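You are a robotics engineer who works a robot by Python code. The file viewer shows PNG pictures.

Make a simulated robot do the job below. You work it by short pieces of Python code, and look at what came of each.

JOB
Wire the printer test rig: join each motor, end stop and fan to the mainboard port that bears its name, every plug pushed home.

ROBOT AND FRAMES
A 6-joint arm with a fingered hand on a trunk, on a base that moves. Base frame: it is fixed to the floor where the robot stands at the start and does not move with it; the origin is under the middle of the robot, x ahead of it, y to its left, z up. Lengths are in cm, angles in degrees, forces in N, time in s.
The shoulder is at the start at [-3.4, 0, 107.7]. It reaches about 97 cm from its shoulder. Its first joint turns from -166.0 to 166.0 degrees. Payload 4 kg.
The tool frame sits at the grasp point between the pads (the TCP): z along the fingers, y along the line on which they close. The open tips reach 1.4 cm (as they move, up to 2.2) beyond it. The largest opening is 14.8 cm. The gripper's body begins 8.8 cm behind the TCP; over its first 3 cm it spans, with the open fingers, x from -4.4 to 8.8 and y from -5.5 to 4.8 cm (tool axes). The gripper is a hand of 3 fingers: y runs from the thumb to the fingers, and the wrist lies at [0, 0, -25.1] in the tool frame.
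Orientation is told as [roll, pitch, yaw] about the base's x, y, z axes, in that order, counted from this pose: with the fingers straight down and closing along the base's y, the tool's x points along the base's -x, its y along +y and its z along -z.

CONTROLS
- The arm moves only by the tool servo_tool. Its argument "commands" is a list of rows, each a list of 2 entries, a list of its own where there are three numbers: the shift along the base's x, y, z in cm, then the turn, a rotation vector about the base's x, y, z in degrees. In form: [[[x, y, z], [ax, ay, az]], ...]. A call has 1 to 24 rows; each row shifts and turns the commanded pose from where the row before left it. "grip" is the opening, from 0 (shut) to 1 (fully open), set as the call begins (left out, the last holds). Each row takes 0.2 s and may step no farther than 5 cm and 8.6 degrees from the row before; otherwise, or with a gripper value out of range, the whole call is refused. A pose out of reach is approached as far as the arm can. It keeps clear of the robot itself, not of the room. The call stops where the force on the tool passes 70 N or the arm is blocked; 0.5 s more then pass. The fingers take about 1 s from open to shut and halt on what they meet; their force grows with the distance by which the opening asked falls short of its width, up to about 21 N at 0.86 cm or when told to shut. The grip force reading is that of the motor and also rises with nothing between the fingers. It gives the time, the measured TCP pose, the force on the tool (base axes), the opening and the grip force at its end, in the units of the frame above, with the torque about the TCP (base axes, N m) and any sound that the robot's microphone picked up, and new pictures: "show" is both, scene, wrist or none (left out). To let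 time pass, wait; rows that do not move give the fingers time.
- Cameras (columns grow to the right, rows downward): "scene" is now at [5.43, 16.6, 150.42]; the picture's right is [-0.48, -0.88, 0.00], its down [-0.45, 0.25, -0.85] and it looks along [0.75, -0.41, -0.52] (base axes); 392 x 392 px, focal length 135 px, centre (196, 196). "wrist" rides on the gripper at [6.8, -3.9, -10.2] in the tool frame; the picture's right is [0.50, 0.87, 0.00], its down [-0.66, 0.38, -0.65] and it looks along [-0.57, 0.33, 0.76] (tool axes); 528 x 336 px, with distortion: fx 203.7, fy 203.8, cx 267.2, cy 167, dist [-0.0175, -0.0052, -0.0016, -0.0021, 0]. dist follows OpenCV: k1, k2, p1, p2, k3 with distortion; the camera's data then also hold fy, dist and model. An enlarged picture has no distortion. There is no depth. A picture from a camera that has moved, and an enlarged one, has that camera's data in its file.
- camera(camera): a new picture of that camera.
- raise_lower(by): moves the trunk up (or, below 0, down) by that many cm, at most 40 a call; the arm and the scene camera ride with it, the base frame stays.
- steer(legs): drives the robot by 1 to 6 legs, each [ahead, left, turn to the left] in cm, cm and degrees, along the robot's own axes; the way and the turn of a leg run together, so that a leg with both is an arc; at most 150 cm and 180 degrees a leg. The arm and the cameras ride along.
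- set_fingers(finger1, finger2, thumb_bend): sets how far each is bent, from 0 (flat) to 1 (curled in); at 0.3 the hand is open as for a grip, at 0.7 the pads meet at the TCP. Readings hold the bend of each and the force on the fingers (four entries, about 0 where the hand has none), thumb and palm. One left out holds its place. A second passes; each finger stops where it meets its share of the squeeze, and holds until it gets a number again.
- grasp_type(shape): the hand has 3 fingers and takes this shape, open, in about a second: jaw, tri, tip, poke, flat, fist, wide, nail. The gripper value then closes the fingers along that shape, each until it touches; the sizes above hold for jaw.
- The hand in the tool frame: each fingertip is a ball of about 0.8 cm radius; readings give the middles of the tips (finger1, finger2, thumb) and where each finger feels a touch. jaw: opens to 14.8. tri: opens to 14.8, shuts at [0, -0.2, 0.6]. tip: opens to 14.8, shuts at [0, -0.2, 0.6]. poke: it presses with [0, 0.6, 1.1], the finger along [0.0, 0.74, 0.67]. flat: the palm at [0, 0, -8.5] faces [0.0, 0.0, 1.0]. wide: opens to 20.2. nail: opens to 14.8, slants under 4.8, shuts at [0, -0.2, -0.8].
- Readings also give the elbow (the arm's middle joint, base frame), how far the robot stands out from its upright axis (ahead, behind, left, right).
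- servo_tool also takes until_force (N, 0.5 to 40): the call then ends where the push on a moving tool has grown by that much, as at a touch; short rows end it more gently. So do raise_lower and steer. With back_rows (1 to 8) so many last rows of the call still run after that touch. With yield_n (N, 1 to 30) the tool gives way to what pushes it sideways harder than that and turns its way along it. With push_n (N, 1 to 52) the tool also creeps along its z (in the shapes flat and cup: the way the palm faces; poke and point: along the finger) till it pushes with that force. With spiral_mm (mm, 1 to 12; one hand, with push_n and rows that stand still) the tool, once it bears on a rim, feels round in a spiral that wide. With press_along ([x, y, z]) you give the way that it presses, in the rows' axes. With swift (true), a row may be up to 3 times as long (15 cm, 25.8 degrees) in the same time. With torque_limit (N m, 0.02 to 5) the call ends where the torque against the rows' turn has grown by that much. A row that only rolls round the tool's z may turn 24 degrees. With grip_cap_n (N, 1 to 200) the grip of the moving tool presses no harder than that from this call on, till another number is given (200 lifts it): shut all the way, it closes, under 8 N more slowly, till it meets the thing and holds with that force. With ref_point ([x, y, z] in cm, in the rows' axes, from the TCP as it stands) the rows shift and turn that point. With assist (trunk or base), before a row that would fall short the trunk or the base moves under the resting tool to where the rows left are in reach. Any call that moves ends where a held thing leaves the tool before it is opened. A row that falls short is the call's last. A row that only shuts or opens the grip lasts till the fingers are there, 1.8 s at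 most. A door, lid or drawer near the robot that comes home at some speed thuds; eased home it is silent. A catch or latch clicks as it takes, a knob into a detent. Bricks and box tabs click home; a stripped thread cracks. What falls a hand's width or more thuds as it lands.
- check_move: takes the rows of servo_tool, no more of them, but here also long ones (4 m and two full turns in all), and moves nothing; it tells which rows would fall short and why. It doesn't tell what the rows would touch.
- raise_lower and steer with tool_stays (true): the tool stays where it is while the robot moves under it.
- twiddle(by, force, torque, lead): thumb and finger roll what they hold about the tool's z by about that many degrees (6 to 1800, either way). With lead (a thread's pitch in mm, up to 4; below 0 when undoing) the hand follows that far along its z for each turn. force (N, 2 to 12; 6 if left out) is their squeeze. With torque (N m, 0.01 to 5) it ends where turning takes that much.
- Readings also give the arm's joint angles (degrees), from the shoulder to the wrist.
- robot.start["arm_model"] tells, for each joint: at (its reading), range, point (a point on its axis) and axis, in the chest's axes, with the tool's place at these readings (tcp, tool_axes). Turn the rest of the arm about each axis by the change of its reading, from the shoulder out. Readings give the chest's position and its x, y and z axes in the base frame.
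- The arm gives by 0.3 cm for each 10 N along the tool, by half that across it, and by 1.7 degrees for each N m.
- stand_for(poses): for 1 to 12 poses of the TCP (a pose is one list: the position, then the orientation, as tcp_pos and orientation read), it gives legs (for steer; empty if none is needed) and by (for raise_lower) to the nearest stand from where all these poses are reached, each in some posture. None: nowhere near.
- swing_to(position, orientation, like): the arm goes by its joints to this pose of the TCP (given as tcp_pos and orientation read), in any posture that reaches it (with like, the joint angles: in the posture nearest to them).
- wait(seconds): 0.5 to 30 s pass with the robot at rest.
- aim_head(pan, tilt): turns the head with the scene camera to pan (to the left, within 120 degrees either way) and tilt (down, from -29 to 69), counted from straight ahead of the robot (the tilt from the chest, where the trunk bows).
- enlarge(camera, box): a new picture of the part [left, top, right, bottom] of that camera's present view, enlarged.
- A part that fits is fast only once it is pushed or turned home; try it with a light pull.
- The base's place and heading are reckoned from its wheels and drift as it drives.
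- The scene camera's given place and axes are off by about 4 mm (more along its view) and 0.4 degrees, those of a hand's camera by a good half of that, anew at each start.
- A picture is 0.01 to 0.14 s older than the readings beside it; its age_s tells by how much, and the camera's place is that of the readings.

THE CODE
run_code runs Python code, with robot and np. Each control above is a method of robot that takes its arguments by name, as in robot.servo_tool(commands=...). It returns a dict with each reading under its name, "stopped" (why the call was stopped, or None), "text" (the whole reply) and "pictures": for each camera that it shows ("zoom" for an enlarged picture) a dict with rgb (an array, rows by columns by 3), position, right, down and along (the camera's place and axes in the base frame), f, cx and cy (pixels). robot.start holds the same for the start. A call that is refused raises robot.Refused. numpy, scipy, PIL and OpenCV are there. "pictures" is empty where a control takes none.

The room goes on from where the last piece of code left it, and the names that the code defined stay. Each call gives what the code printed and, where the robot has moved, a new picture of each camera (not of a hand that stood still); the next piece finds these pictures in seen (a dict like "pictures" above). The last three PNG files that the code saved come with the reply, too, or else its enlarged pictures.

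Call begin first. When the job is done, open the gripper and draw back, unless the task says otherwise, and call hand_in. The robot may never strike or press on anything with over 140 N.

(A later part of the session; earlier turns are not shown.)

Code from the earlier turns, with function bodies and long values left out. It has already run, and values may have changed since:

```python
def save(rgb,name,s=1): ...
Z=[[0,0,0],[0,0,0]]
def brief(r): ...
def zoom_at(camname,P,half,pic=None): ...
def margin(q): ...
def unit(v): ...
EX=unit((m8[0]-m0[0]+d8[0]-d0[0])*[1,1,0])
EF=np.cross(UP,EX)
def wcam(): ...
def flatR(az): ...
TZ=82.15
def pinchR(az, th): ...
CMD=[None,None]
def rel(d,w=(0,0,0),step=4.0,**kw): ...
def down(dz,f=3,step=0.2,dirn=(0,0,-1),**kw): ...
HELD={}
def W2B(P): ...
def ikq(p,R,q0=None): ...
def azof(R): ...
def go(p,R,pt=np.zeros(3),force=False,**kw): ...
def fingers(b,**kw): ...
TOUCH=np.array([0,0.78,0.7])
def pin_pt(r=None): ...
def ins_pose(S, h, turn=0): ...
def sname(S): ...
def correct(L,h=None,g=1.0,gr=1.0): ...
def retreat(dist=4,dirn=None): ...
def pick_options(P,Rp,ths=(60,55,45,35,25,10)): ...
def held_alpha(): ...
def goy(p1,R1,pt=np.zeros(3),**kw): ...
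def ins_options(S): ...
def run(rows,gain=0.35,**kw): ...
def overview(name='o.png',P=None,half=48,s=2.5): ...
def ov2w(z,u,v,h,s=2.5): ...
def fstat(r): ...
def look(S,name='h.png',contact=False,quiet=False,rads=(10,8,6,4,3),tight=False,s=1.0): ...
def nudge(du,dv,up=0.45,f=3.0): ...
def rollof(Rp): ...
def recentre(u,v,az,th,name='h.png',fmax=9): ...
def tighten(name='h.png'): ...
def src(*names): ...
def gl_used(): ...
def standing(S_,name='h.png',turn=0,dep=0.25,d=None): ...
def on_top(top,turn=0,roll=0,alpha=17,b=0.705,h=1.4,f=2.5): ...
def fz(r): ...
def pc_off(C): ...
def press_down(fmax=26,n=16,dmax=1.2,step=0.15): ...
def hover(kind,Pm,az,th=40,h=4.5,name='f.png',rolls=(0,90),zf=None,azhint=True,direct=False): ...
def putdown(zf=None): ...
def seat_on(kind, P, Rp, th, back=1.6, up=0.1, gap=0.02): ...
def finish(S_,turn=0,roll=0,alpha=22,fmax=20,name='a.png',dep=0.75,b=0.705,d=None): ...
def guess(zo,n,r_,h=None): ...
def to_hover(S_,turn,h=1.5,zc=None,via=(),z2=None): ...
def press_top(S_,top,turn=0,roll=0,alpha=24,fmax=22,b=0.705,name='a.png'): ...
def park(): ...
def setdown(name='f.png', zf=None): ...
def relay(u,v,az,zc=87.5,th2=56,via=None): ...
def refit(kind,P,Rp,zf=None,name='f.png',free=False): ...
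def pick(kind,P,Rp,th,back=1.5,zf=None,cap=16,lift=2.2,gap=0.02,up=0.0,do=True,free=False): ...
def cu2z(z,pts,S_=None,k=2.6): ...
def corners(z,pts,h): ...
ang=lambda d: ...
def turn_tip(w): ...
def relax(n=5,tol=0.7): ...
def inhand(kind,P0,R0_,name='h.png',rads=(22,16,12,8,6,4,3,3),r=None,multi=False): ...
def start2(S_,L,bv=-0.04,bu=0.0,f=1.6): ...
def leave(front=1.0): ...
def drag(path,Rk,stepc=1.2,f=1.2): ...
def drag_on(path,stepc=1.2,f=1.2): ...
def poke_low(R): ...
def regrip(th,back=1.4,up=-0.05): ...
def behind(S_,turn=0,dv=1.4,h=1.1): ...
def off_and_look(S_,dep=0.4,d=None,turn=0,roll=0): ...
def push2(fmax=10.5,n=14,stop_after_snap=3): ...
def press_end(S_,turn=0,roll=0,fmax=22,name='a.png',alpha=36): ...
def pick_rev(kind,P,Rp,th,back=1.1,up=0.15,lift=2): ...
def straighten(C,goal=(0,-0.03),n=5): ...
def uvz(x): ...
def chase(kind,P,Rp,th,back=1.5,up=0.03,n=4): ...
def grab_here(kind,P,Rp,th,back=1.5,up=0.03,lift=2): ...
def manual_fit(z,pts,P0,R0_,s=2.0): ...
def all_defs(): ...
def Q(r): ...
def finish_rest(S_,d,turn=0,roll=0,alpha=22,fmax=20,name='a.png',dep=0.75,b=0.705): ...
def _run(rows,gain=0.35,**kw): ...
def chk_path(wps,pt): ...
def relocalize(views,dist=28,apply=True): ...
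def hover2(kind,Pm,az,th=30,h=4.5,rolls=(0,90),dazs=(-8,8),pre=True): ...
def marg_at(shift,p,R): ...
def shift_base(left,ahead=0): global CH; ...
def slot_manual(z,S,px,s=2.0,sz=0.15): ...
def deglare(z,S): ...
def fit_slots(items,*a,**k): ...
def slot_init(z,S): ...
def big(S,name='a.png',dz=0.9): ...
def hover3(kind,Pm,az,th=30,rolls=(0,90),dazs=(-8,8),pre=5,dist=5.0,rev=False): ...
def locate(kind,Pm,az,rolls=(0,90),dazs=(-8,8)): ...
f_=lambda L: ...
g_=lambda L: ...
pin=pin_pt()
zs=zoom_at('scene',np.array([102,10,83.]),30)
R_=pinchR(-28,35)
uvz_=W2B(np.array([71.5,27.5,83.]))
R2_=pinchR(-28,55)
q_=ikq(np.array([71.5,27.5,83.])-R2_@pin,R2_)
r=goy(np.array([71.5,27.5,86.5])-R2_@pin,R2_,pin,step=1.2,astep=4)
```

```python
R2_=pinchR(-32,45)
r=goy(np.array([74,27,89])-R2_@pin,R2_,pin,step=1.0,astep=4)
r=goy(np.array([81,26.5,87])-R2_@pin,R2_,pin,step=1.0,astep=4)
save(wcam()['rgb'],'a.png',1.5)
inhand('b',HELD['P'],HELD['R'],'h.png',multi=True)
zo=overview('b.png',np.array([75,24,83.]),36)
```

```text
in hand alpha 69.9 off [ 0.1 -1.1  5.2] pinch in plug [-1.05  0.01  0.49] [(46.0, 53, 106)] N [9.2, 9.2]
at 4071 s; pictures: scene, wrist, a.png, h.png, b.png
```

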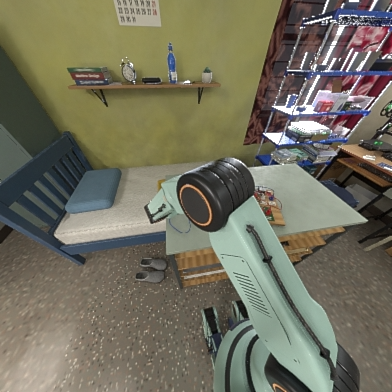

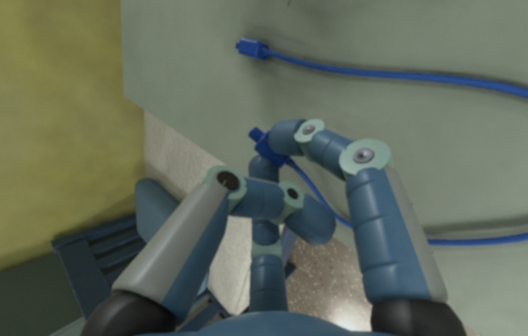

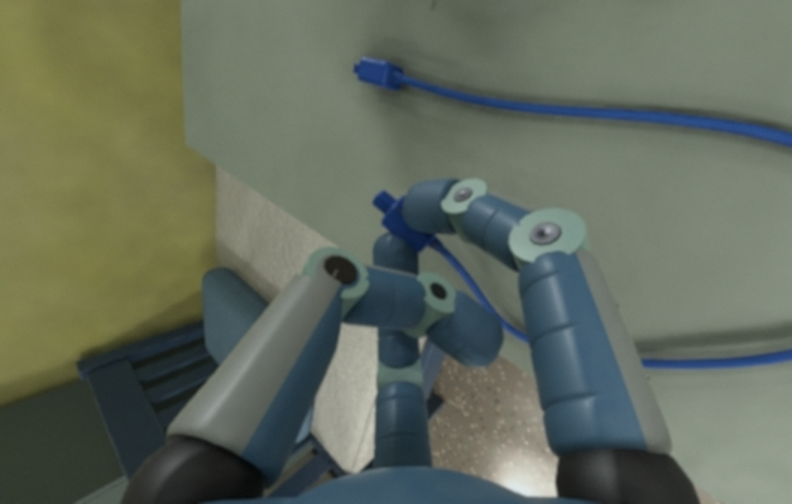

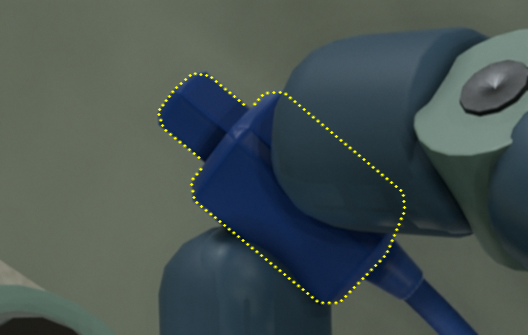

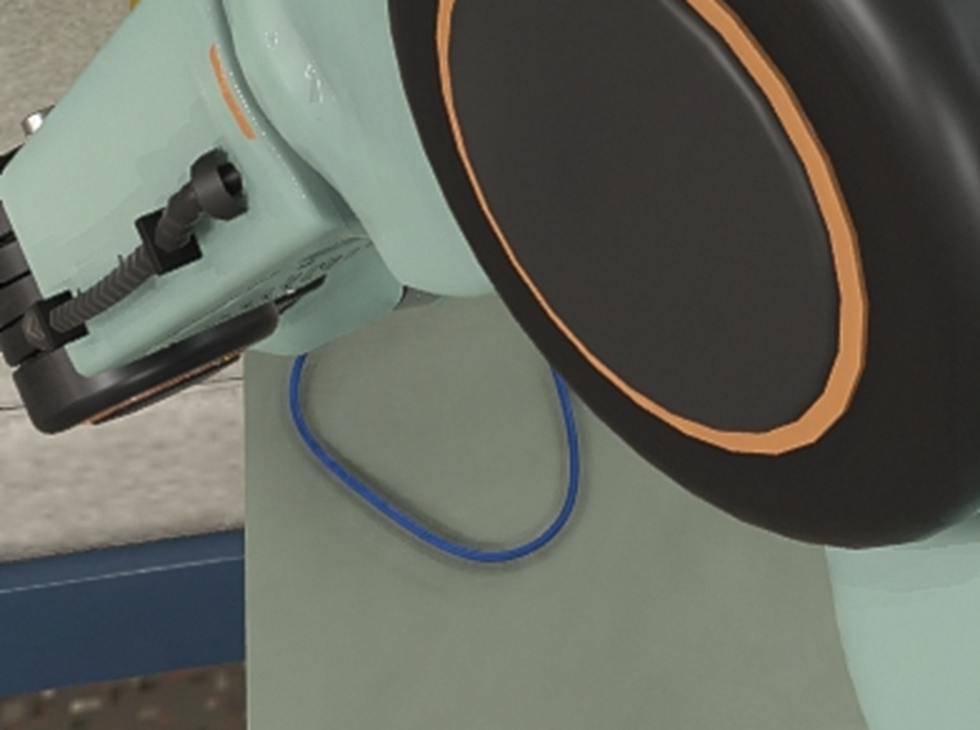

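```python
pin=pin_pt();th_=90-held_alpha();R_=pinchR(-30,th_)
goy(np.array([80,25.5,TZ+2.6])-R_@pin,R_,pin,step=1.0,astep=4)
r=down(1.8,1.5,0.1);print(r['stopped'] is not None,(CMD[0]+CMD[1]@pin)[2]-TZ)
Pw=CMD[0]+CMD[1]@HELD['P'];Rw=CMD[1]@HELD['R'];HELD['on']=False
rel([0,0,0.12],gain=0);r=fingers(0.66);r=fingers(0.646);fstat(r)
Rg=flatR(azof(Rw));Pg=Pw.copy();Pg[2]=TZ+0.9
P2,R2,good=refit('b',Pg,Rg);print(rollof(R2),good)
```

```text
True 1.1756761583931308
4079.8 skew (0.07, -0.09) [[1.54, 0.87, 0.55], [-1.55, 0.8, 0.64]] [0.2, 0.2] [0.64, 0.64]
refit [-35.4   -4.28  83.16] az -40.5 (58.0, 61, 79)
(0, np.float64(0.760037310219289)) True
at 4080 s; pictures: scene, wrist, f.png
```

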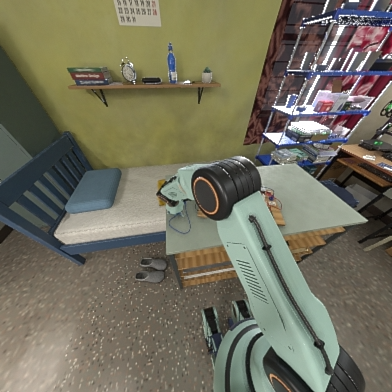

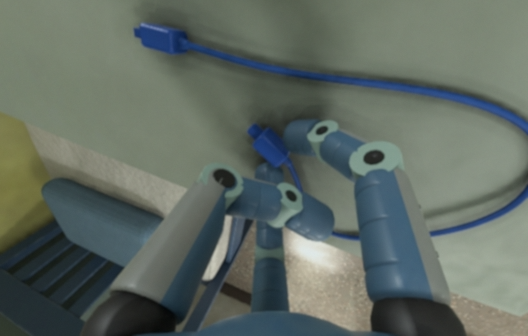

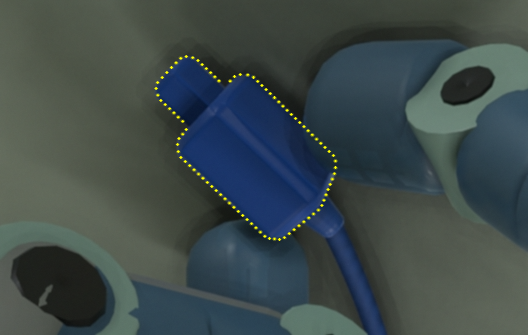

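```python
fingers(0.636)
az=azof(R2);R_=pinchR(az,55);G_=P2-1.4*R2[:,0]+[0,0,0.45]
r=go(G_-R_@TOUCH,R_,TOUCH,step=0.3,astep=3,force=True,until_force=3);print(r['stopped'],r['finger forces'][:2])
P3,R3,good=refit('b',P2,R2);print(rollof(R3),good)
assert good and rollof(R3)[0]==0
grab_here('b',P3,R3,55,back=1.38,up=0.04)
tighten();tighten()
S=('D',0);print(sname(S));ins_options(S)
```

```text
None [0.1, 0.0]
refit [-35.56  -4.29  83.03] az -39.2 (44.0, 46, 70)
(0, np.float64(1.3034501830607468)) True
corr [ 0.09  0.08 -0.57]
b 0.671 [[1.16, 0.41, 0.57], [-1.21, 0.23, 0.51]] [5.8, 5.9]
in hand alpha 38.6 off [ 0.  -1.9  3.1] pinch in plug [-1.4  -0.05  0.35] [(48.0, 53, 94)] N [6.0, 5.9] 
skew (0.18, 0.06)
4096.6 skew (-0.17, -0.04) [[1.07, 0.07, 0.45], [-1.23, 0.24, 0.49]] [8.9, 9.0] [0.69, 0.69]
in hand alpha 40.3 off [ 0.  -0.2  1.4] pinch in plug [-1.46 -0.04  0.35] [(52.0, 55, 96)] N [9.0, 9.0] 
4098.3 skew (-0.01, 0.03) [[1.13, 0.07, 0.41], [-1.23, 0.08, 0.38]] [10.0, 10.1] [0.7, 0.69]
in hand alpha 40.6 off [ 0.  -0.2  2.2] pinch in plug [-1.45 -0.06  0.36] [(52.0, 56, 97)] N [10.0, 10.0] 
Y STOP
0 (array([ -7.,  35.,  92., -76.,  17.,  92.]), 55) (1.11, 5.56) thumb side [ 0.  -0.8]
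180 None (1.11, 5.56) thumb side [-0.   0.8]
at 4099 s; pictures: scene, wrist, f.png, h.png
```

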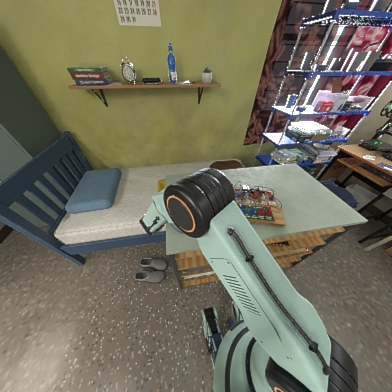

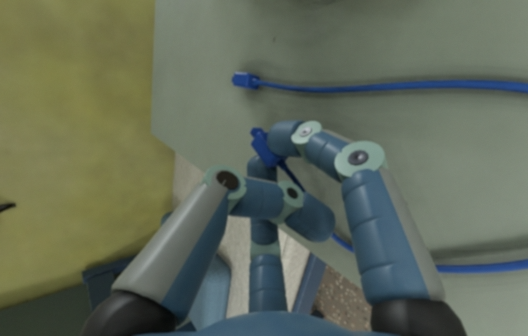

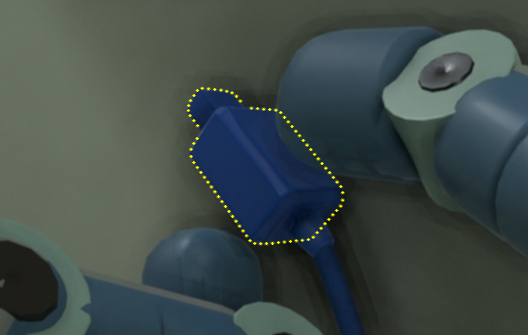

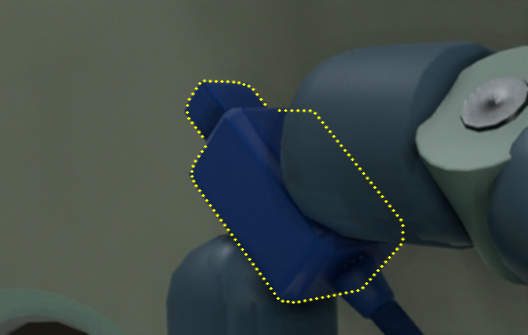

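```python
run([Z],grip_cap_n=16,gain=0);r=fingers(0.8);fstat(r)
recentre(-35.3,-4.3,-39,53,name='b.png',fmax=8)
tighten();tighten()
```

```text
4100.4 skew (0.0, -0.08) [[1.13, 0.07, 0.41], [-1.24, 0.07, 0.49]] [7.9, 7.9] [0.7, 0.69]
[(1.55, -0.1), (1.54, -0.1), (1.4, 0.2), (1.09, 0.1), (1.1, -0.1), (0.85, 1.8), (0.89, 3.5), (0.76, 4.2), (0.88, 5.6), (0.71, 7.3)]
in hand alpha 39.3 off [0.  2.3 2.7] pinch in plug [-1.47 -0.07  0.28] [(52.0, 55, 99)] N [8.3, 8.3] 
4114.4 skew (0.05, -0.02) [[1.07, 0.05, 0.42], [-1.09, 0.0, 0.44]] [10.3, 10.4] [0.7, 0.7]
in hand alpha 39.8 off [0.  2.3 2.8] pinch in plug [-1.39 -0.07  0.24] [(54.0, 56, 99)] N [10.4, 10.2] 
4116.3 skew (0.01, -0.18) [[1.17, 0.01, 0.26], [-1.09, 0.0, 0.44]] [10.3, 10.3] [0.7, 0.7]
in hand alpha 39.7 off [0.1 1.9 3.7] pinch in plug [-1.38 -0.06  0.23] [(53.0, 57, 99)] N [10.3, 10.3]
at 4117 s; pictures: scene, wrist, b.png, h.png
```

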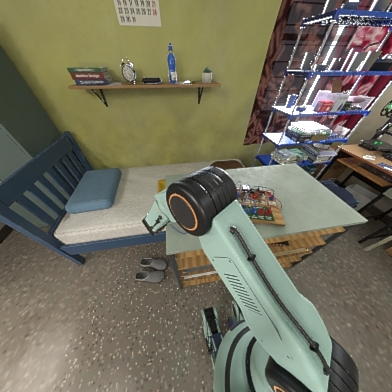

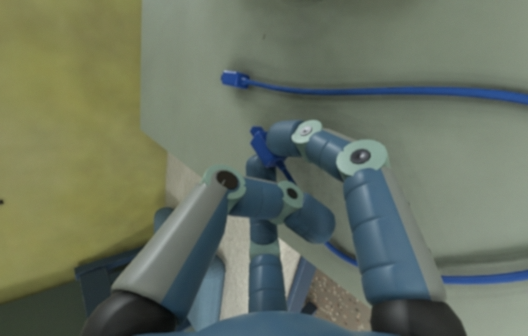

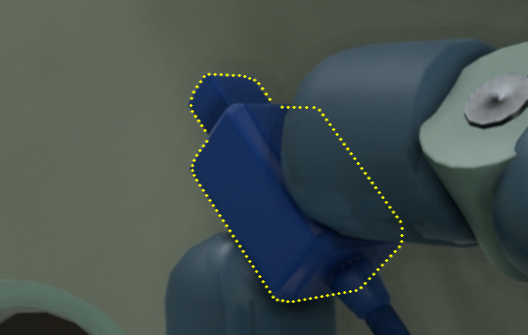

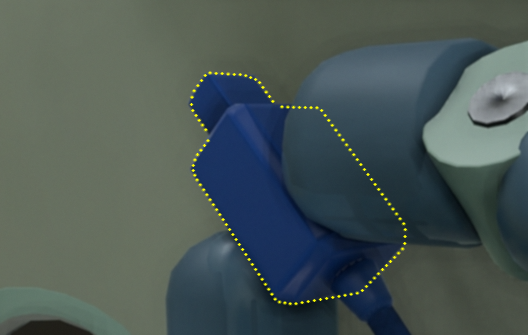

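```python
pin=pin_pt()
for az_,th_,T_ in ((-42,40,[78,25,90]),(-60,5,[74,22,102]),(-170,-10,[76,18,105])):
    R_=pinchR(az_,th_);r=goy(np.array(T_,float)-R_@pin,R_,pin,step=1.5,astep=5)
r=to_hover(S,0,h=5.0,zc=105,z2=98)
save(wcam()['rgb'],'b.png',1.5)
zo=overview('a.png',np.array([84,16,83.]),36)
```

```text
in hand alpha 39.8 off [0.1 1.4 3.7] pinch in plug [-1.38 -0.05  0.19] [(51.0, 59, 100)] N [10.5, 10.5]
at 4133 s; pictures: scene, wrist, b.png, a.png
```

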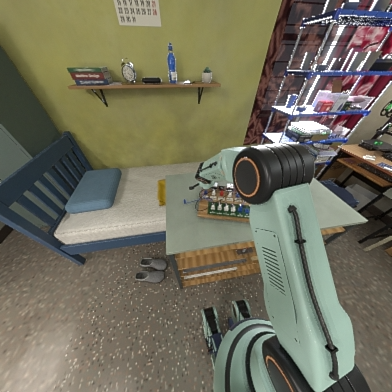

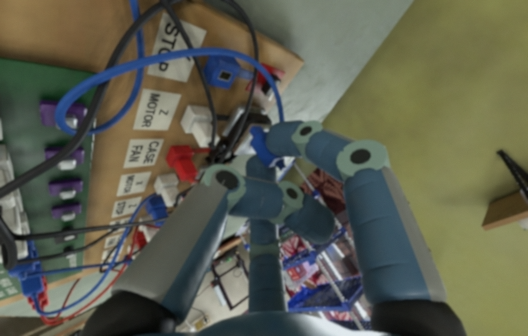

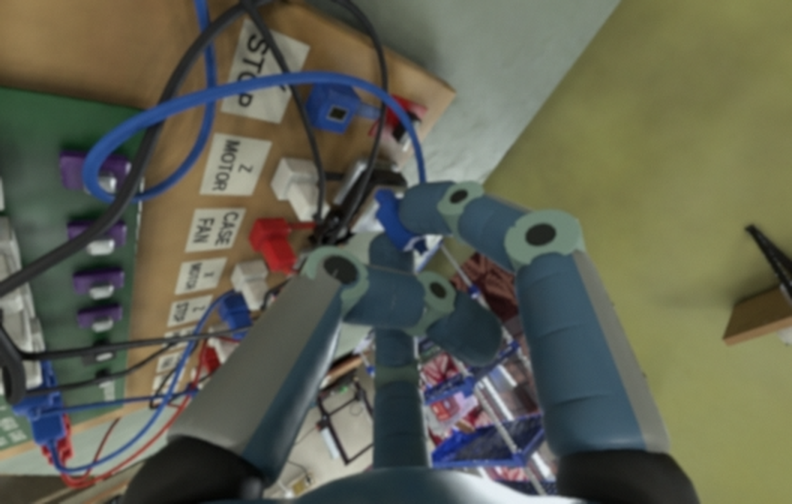

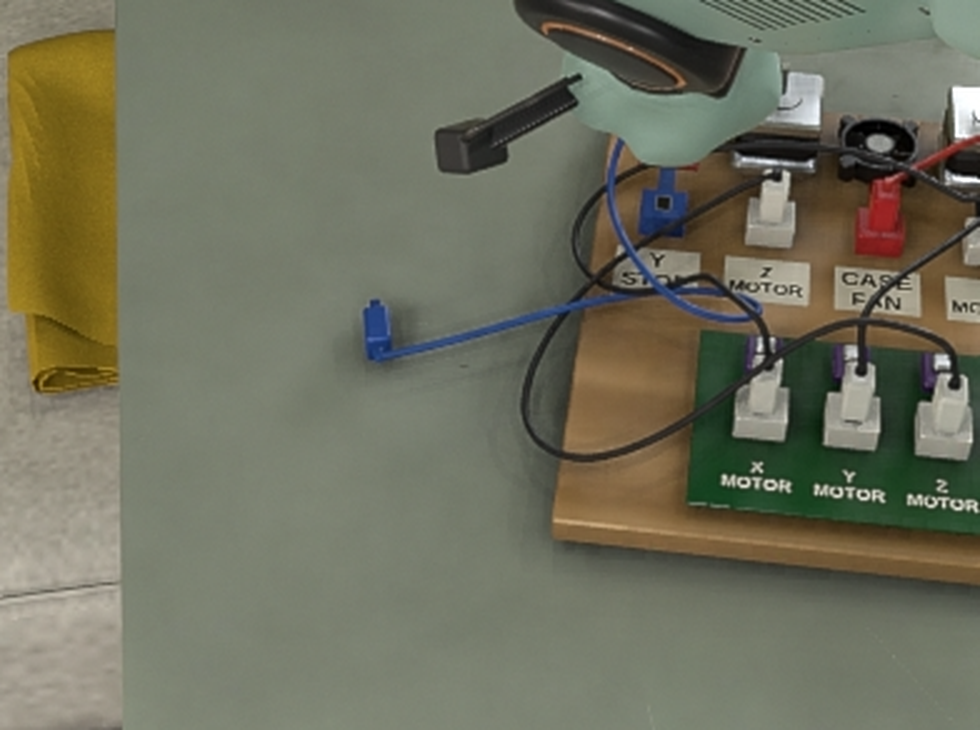

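```python
p_,R_=ins_pose(S,1.4,0);p_=p_+np.array([0.05,0.3,0])
go(np.r_[p_[:2],CMD[0][2]],R_,step=1,force=True)
r=go(p_,R_,step=0.6,until_force=3,force=True);brief(r)
L=look(S,'h.png',tight=True,s=1.5)
```

```text
tcp [87.83, 5.06, 89.12] o [39.8, -3.2, -115.7] F [-0.5, 0.9, -0.6] w 3.74 gf 10.7 J [-7.5, 34.1, 0.0, 90.4, -65.5, 20.0, 79.9] stop None
tip-slot [ 0.07 -0.08  1.28] rot [-0.5  0.3  0.7] alpha 40.3 plug (35.0, 43, 79) slots [(36, 36)] init 0.95 shift [ 0.22  0.27 -0.01]
at 4136 s; pictures: scene, wrist, h.png
```

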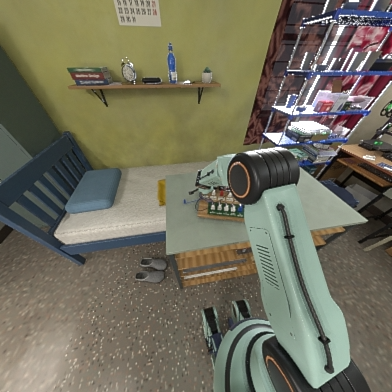

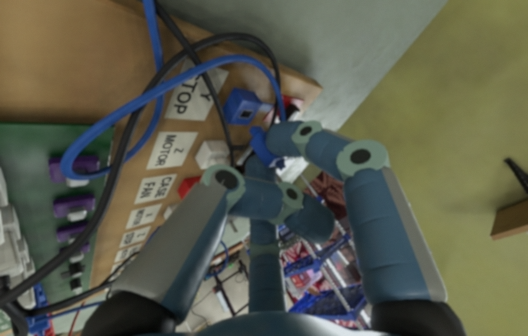

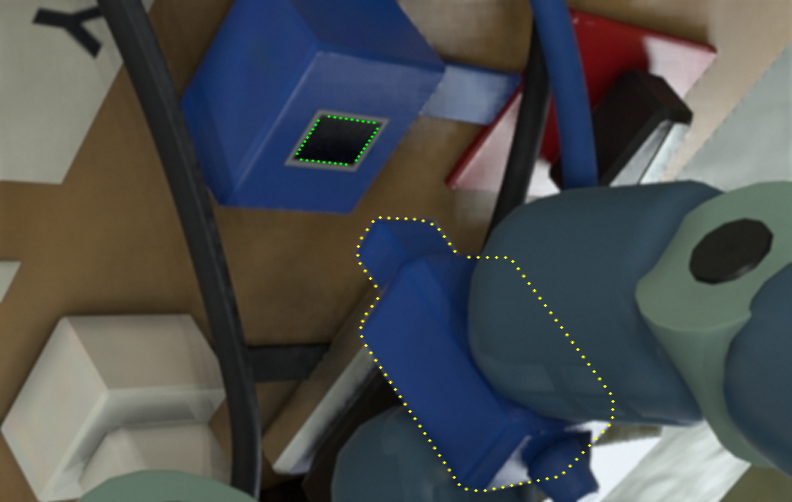

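```python
correct(L,0.9,g=1.0);L=look(S,'h.png',tight=True)
z=start2(S,L,bv=-0.03);zq=big(S)
```

```text
tip-slot [0.01 0.02 1.  ] rot [-0.1 -0.1  0.5] alpha 40.5 plug (33.0, 40, 79) slots [(36, 36)] init 0.95 shift [ 0.19  0.29 -0.08]
push [(87.74, 0.5), (87.7, 1.3), (87.58, 1.9)] F uv [0.3 0.1] skew (0.05, 0.06) [10.7, 10.8]
beyond rim by 0.20
at 4143 s; pictures: scene, wrist, h.png, a.png
```

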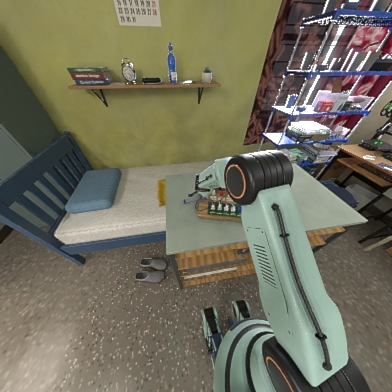

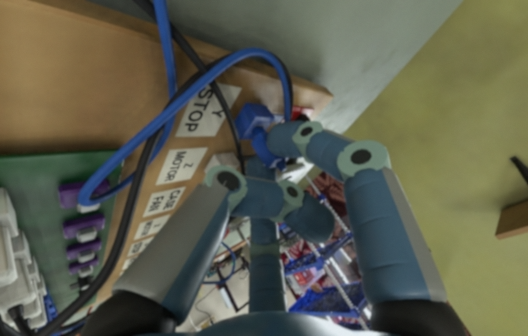

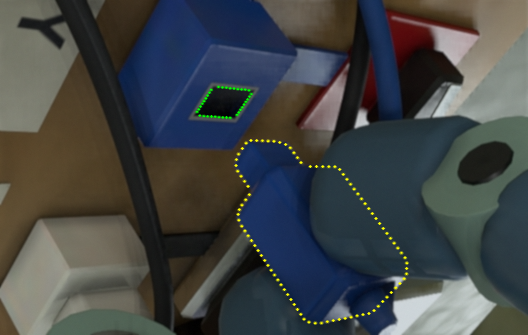

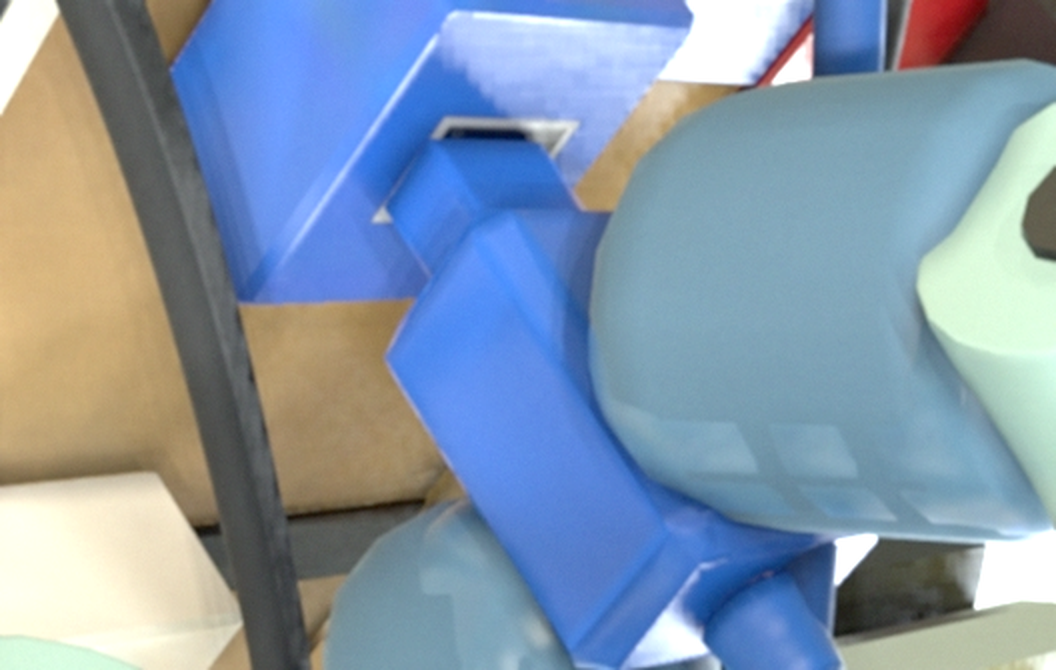

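```python
z=nudge(0,0.13,f=1.6);zq=big(S)
```

```text
push [(87.84, 0.4), (87.75, 0.9), (87.65, 1.6), (87.69, 1.9)] F uv [ 1.2 -0.1] skew (-0.1, -0.04) [9.8, 11.1]
at 4149 s; pictures: scene, wrist, a.png
```

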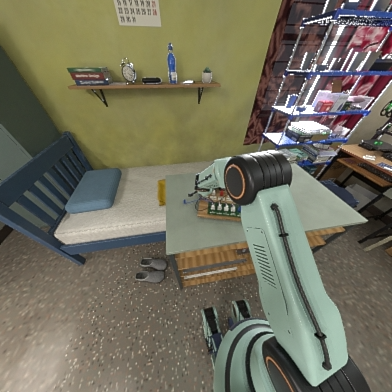

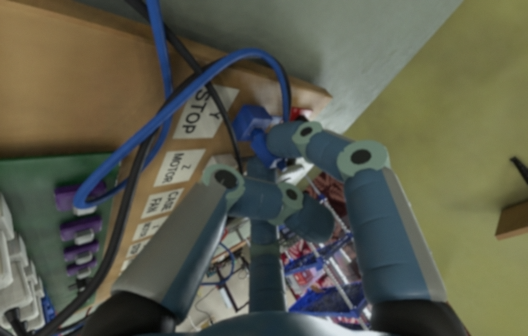

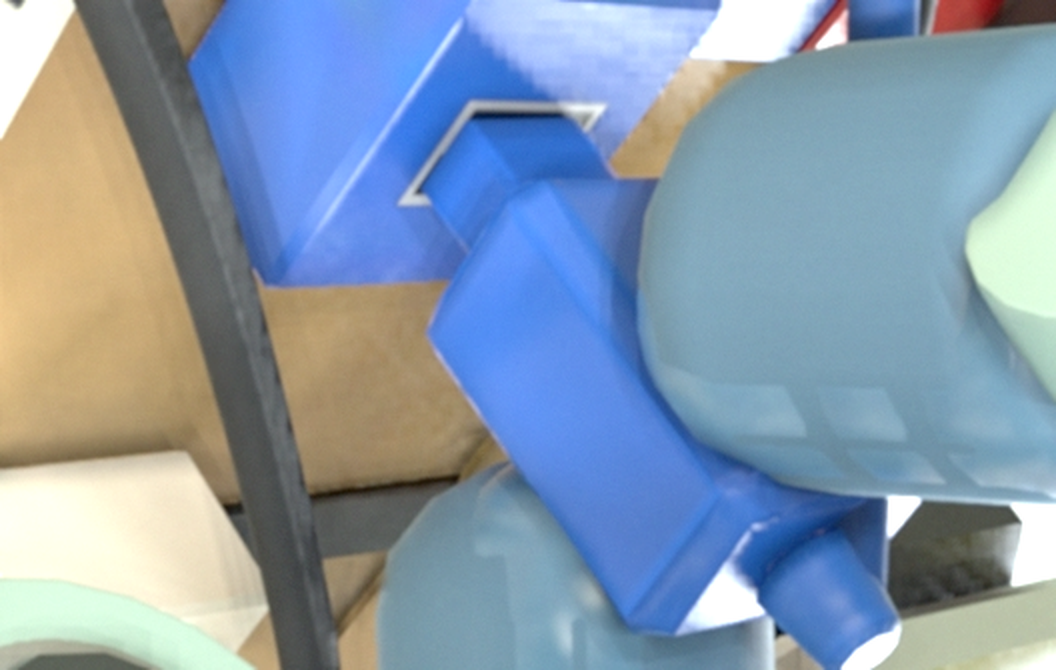

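```python
rel(0.03*EX+0.02*EF,gain=0)
sn=push2(5.5,6,2);zq=big(S)
```

```text
push [(87.51, 2.6, -0.2), (87.56, 4.1, 0.0), (87.33, 5.7, -0.3)] F uv [ 0.2 -0.3] skew (0.02, -0.07) [11.4, 11.1] no snap
at 4152 s; pictures: scene, wrist, a.png
```

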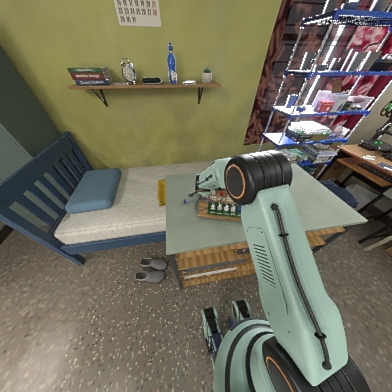

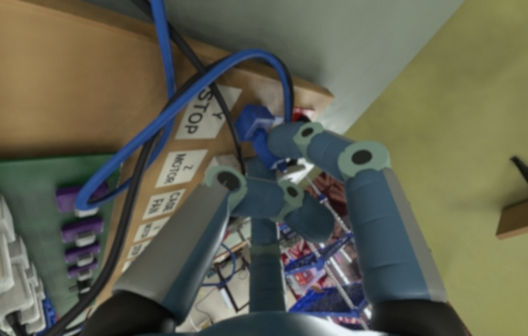

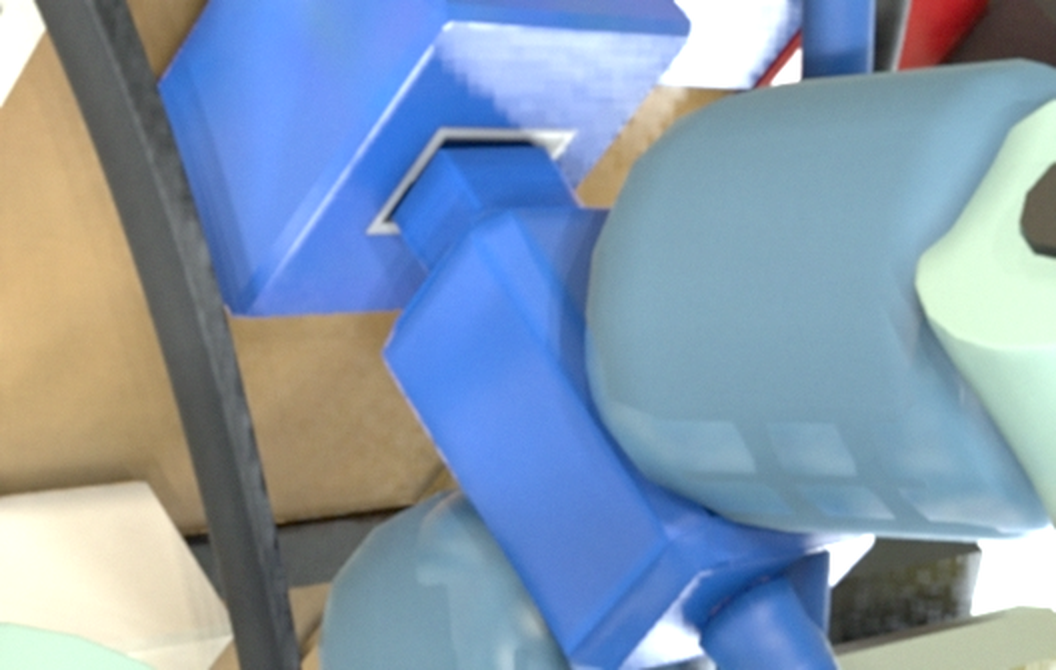

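```python
sn=push2(10.3,12,2);zq=big(S)
```

```text
[ heard: snap ]
push [(87.32, 5.6, -0.7), (87.32, 5.9, -0.6), (87.08, 7.2, -1.3), (87.18, 7.8, -1.4), (87.18, 7.4, -1.2), (87.09, 8.5, -0.9), (87.05, 9.7, -1.2), (86.77, 7.1, -0.8), (86.72, 6.8, -1.6), (86.77, 7.5, 0.1)] F uv [0.1 0.1] skew (0.06, -0.07) [11.5, 11.7] snap
at 4162 s; pictures: scene, wrist, a.png
```

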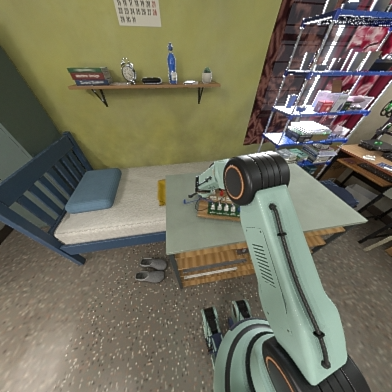

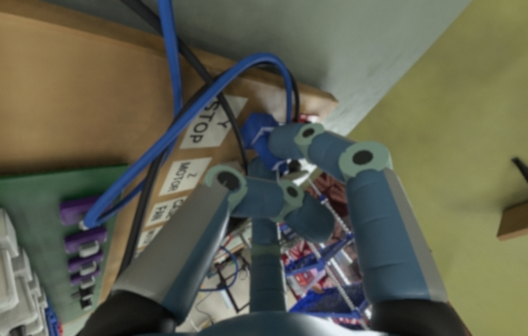

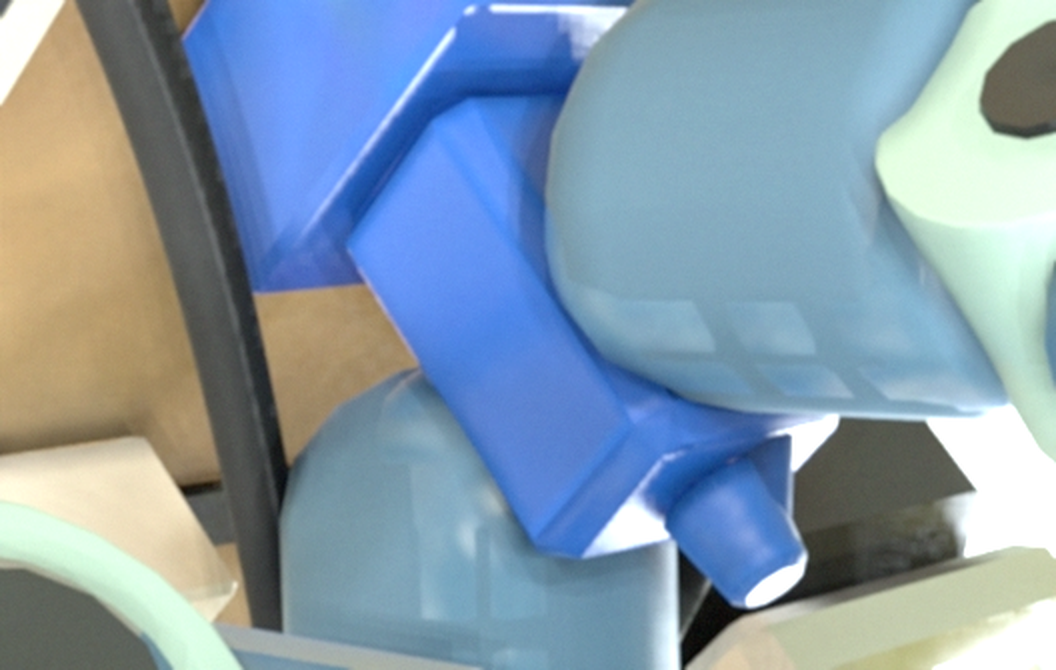

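```python
finish(S,alpha=24,fmax=16,d=np.array([0.25,0.28,0]))
```

```text
hand-based minus vision-based top [-0.04 -0.01]
[[0.81, 0.38, 0.62], [-0.75, 0.4, 0.63]] [0.0, 0.0]
touch True PC-top [-0.08  0.12  0.53] [-0.7, -1.1, 1.7] [[0.81, 0.38, 0.62], [-0.63, 0.42, 0.62]] [0.0, 2.9]
[(0.03, 2.5), (-0.01, 4.9), (0.05, 7.3), (0.35, 8.9), (0.02, 12.7), (0.24, 15.8), (0.22, 12.8), (0.24, 14.5), (0.52, 15.8), (0.35, 18.5)] Fuv [-1.7  2.4] [[0.82, 0.36, 0.71], [-1.11, 0.82, 0.89]] [11.4, 11.4]
[-0.15 -0.    0.19]
at 4196 s; pictures: scene, wrist, b.png, a.png
```

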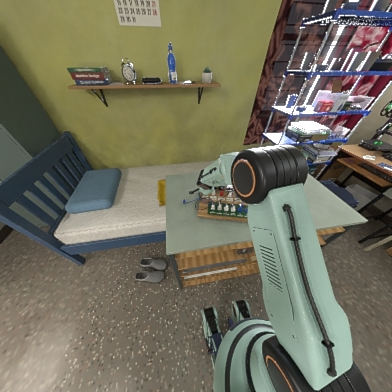

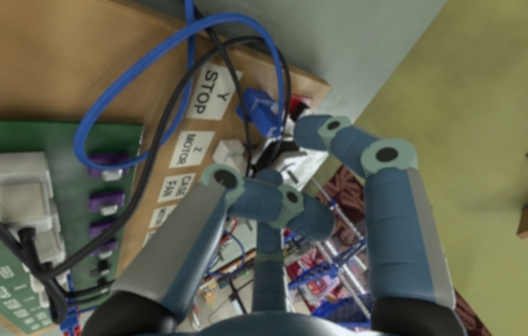

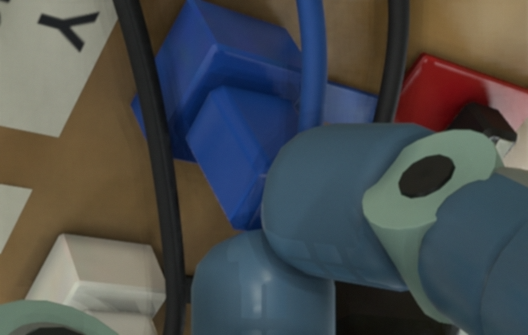

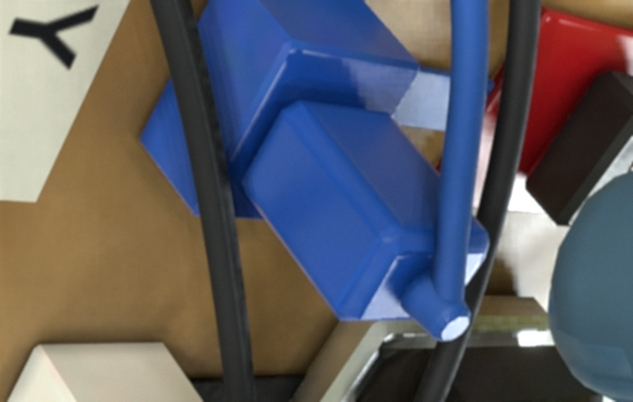

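```python
fingers(0.585);th_=unit(-CMD[1][:,1]*[1,1,0]);r=retreat(5,unit(-CMD[1][:,2]+0.6*th_));print(r['stopped'])
r=retreat(7,unit(-CMD[1][:,2]+[0,0,0.5]));print(r['stopped'],r['tcp_pos'])
save(wcam()['rgb'],'b.png',1.5)
go([CMD[0][0],CMD[0][1],104],CMD[1])
goy(np.array([60,-22,106.]),pinchR(-125,5),step=3.5)
zo=overview('a.png',np.array([78,6,84.]),36)
```

```text
None
None [80.14, 8.93, 98.48]
at 4207 s; pictures: scene, wrist, b.png, a.png
```

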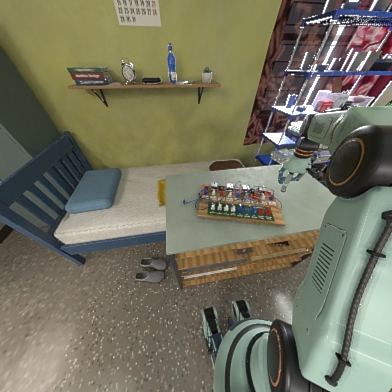

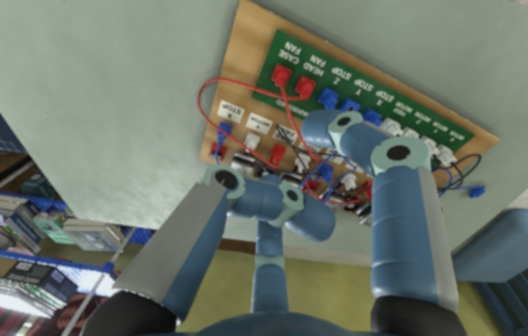

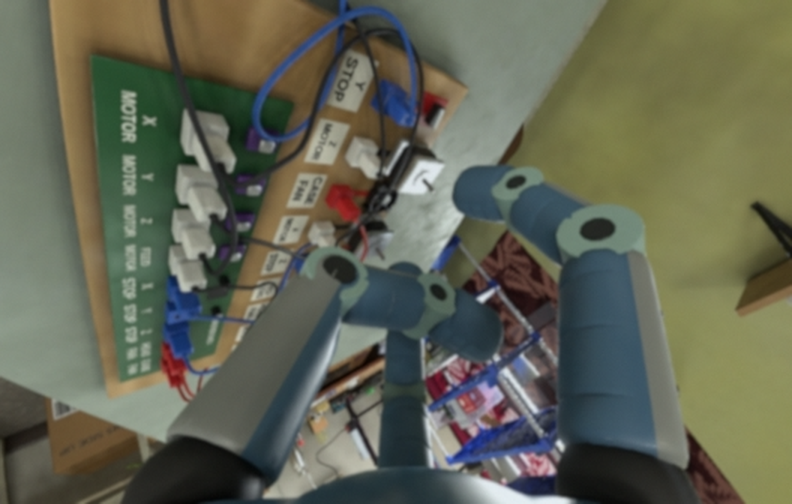

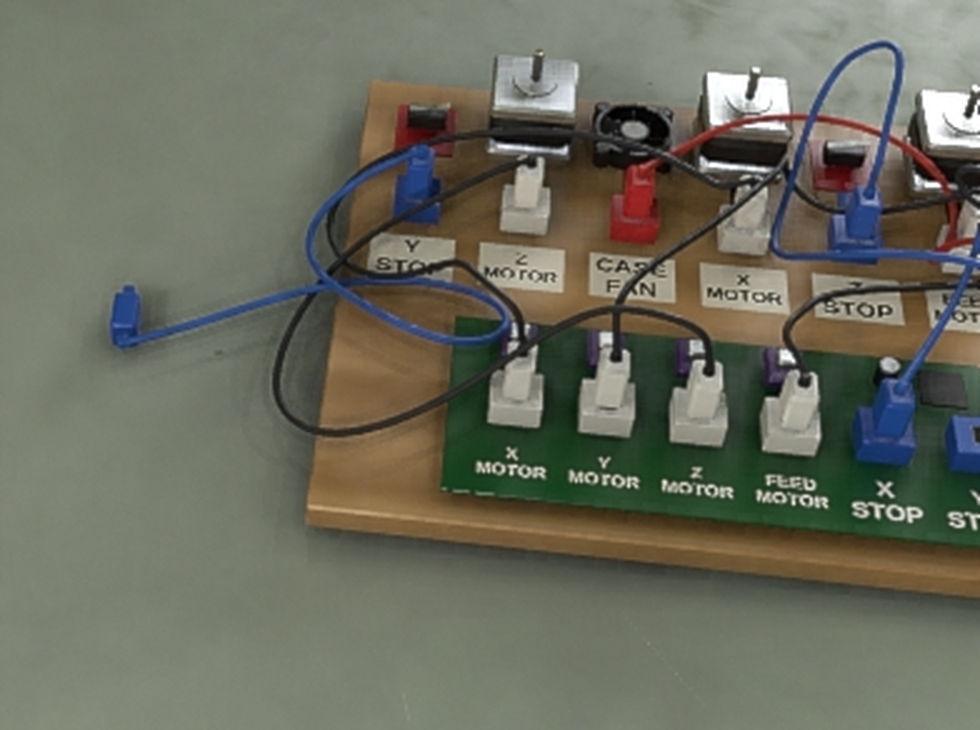

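```python
zs=zoom_at('scene',ov2w(zo,380,300,85.5),14);save(zs['rgb'],'a.png',2.4)
Pm,az=guess(zo,(130,288),(123,343))
```

```text
guess [87.79 20.33 82.85] [-34.56   4.95  82.85] -22
at 4207 s; pictures: a.png
```

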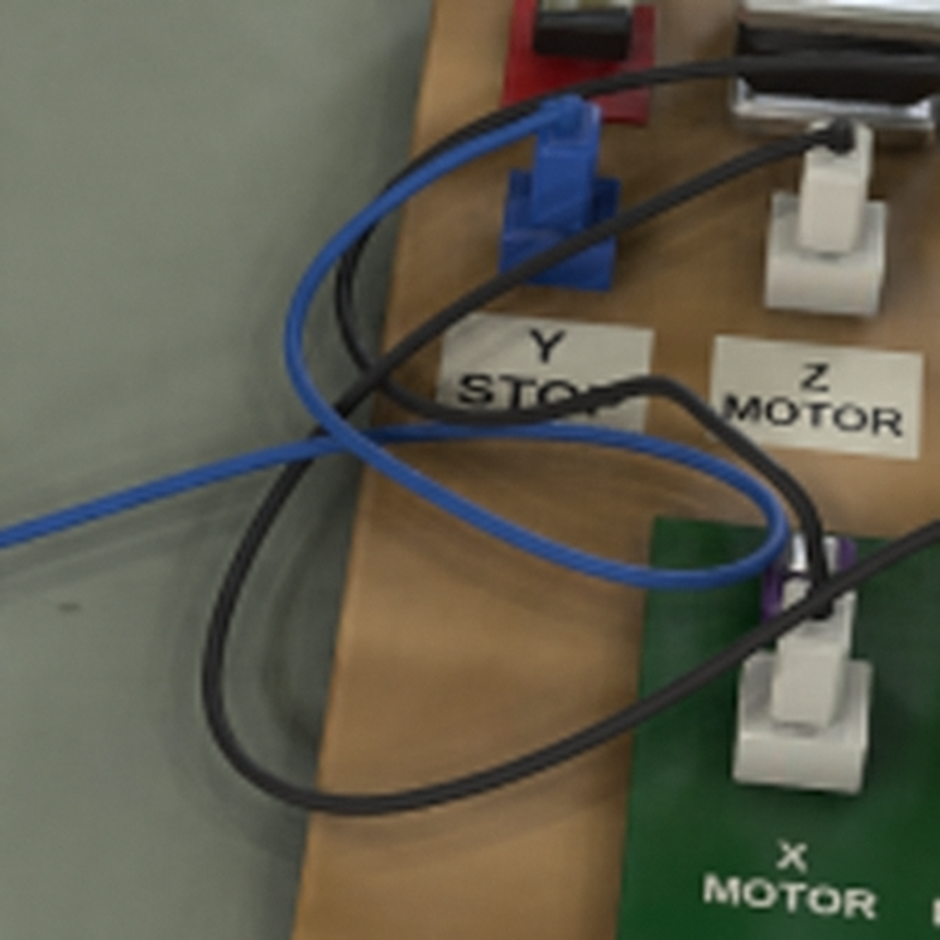

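```python
goy(np.array([72,10,104.]),pinchR(-60,10),step=3.5)
Pp,Rp=hover3('b',Pm,az,th=28,pre=7)
pick_options(Pp,Rp)
```

```text
plug mid [87.1  19.87 83.05] az -22.5 pitch 0.3 roll -0.5 [(48.0, 52, 54)]
mid [87.11 19.88 83.02] [-33.85   4.56  83.02] az -22.5 (0, np.float64(-1.1481128966830312)) [(48.0, 52, 54)]
60 (array([ -24.,   42.,  102., -127.,   44.,  -27.]), 37) (4.61, 0.31)
55 (array([ -24.,   41.,  100., -121.,   37.,  -34.]), 43) (4.66, 0.51)
45 (array([ -22.,   39.,   96., -100.,   27.,  -56.]), 51) (4.84, 0.88)
35 (array([-20.,  39.,  89., -63.,  24., -94.]), 58) (5.12, 1.21)
25 (array([ -18.,   41.,   80.,  -31.,   31., -126.]), 46) (5.44, 1.51)
10 (array([ -15.,   48.,   61.,   -9.,   52., -147.]), 25) (5.88, 1.87)
at 4216 s; pictures: scene, wrist, f.png
```

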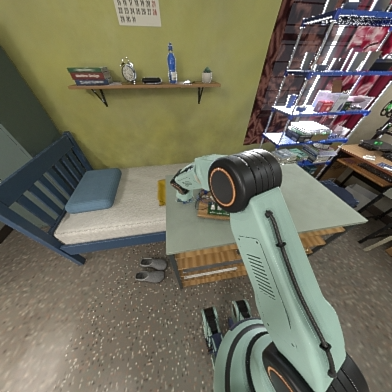

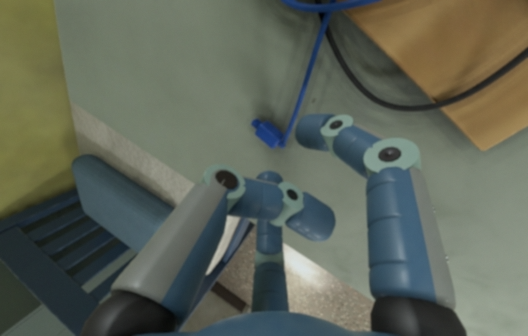

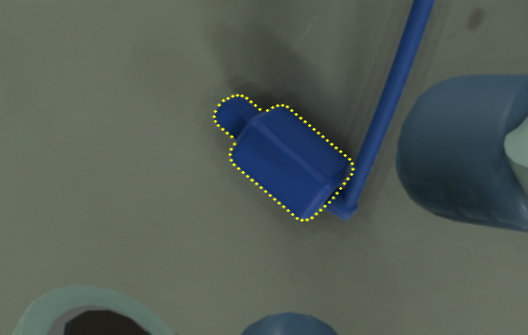

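```python
P2,R2=pick('b',Pp,Rp,25,back=0.85,up=0.05,lift=1.5)
pin=pin_pt();th_=max(90-held_alpha(),22)
for az_,T_ in ((-12,[91,20.5,85.5]),(-14,[96,20,85])):
    R_=pinchR(az_,th_);r=goy(np.array(T_,float)-R_@pin,R_,pin,step=1.0,astep=4,until_force=3)
print(r['joint angles'],r['finger forces'][:2])
save(wcam()['rgb'],'a.png',1.5)
```

```text
touch in plug [-0.78 -0.05  0.09] z 83.11 [[1.93, 1.07, 0.61], [-1.74, 0.94, 0.64]]
refit [-33.77   4.59  83.09] az -26.4 (56.0, 63, 77)
touch in plug [-0.81  0.09 -0.  ]
b 0.670 [[1.55, 0.64, 0.58], [-0.73, -0.11, 0.2]] [6.5, 6.4]
in hand alpha 64.3 off [ 2.7 -7.  23.5] pinch in plug [-0.82  0.02  0.16] [(46.0, 61, 103)] N [6.4, 6.4] 
skew (0.75, 0.38)
[-16.3, 53.6, 0.0, 51.2, -16.7, 42.2, -150.2] [6.5, 6.4]
at 4235 s; pictures: scene, wrist, f.png, h.png, a.png
```

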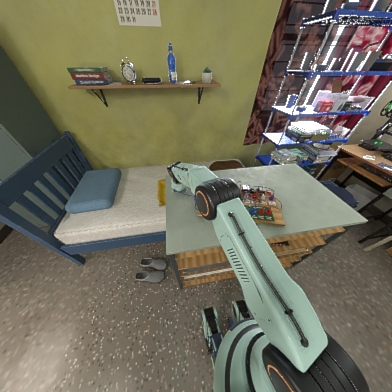

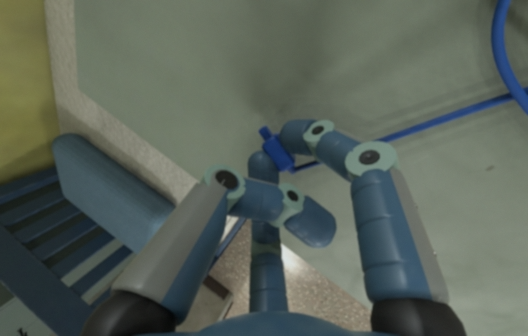

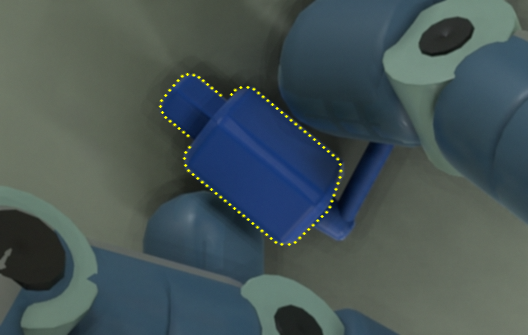

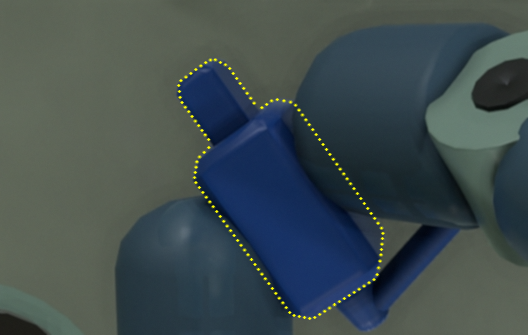

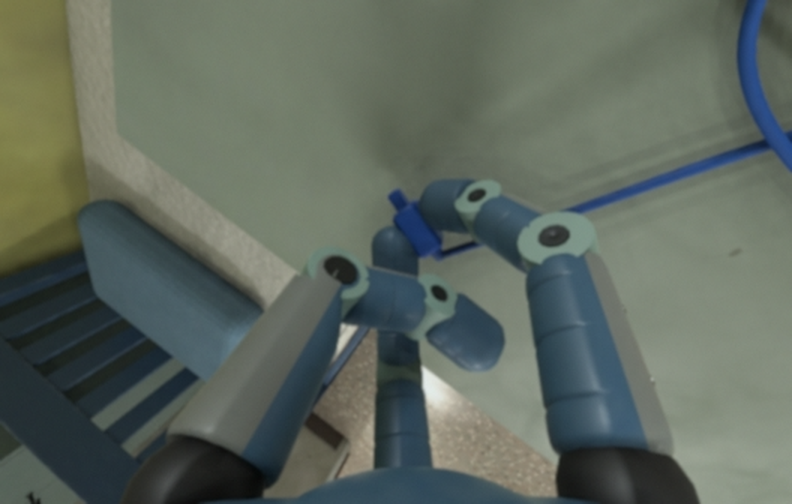

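```python
R_=pinchR(-8,28);T_=np.array([99,16.5,85.])
q_=ikq(T_-R_@pin,R_);print(q_,margin(q_))
r=goy(T_-R_@pin,R_,pin,step=1.0,astep=4,until_force=3)
Rw=CMD[1]@HELD['R'];print('plug az',azof(Rw),rollof(Rw),'pitch',np.degrees(np.arcsin(Rw[2,0])))
r=down(2.2,1.5,0.1);print(r['stopped'] is not None,(CMD[0]+CMD[1]@pin)[2]-TZ)
Pw=CMD[0]+CMD[1]@HELD['P'];HELD['on']=False
rel([0,0,0.2],gain=0);r=fingers(0.66);r=fingers(0.644);fstat(r)
Rg=flatR(azof(Rw));Pg=Pw.copy();Pg[2]=TZ+0.9
P2,R2,good=refit('b',Pg,Rg);print(rollof(R2),good)
```

```text
[ -12.51   57.94   42.7   -10.27   42.21 -164.02] 7.97509165186969
plug az -26.408527663514647 (0, np.float64(17.354973794527055)) pitch 2.073274965645126
True 1.1105554079271656
4245.3 skew (-0.08, 0.01) [[1.67, 0.98, 0.56], [-1.71, 1.06, 0.55]] [0.0, 0.1] [0.64, 0.64]
refit [-36.42  16.21  83.16] az -18.0 (53.0, 60, 80)
(0, np.float64(1.7036835171856808)) True
at 4246 s; pictures: scene, wrist, f.png
```

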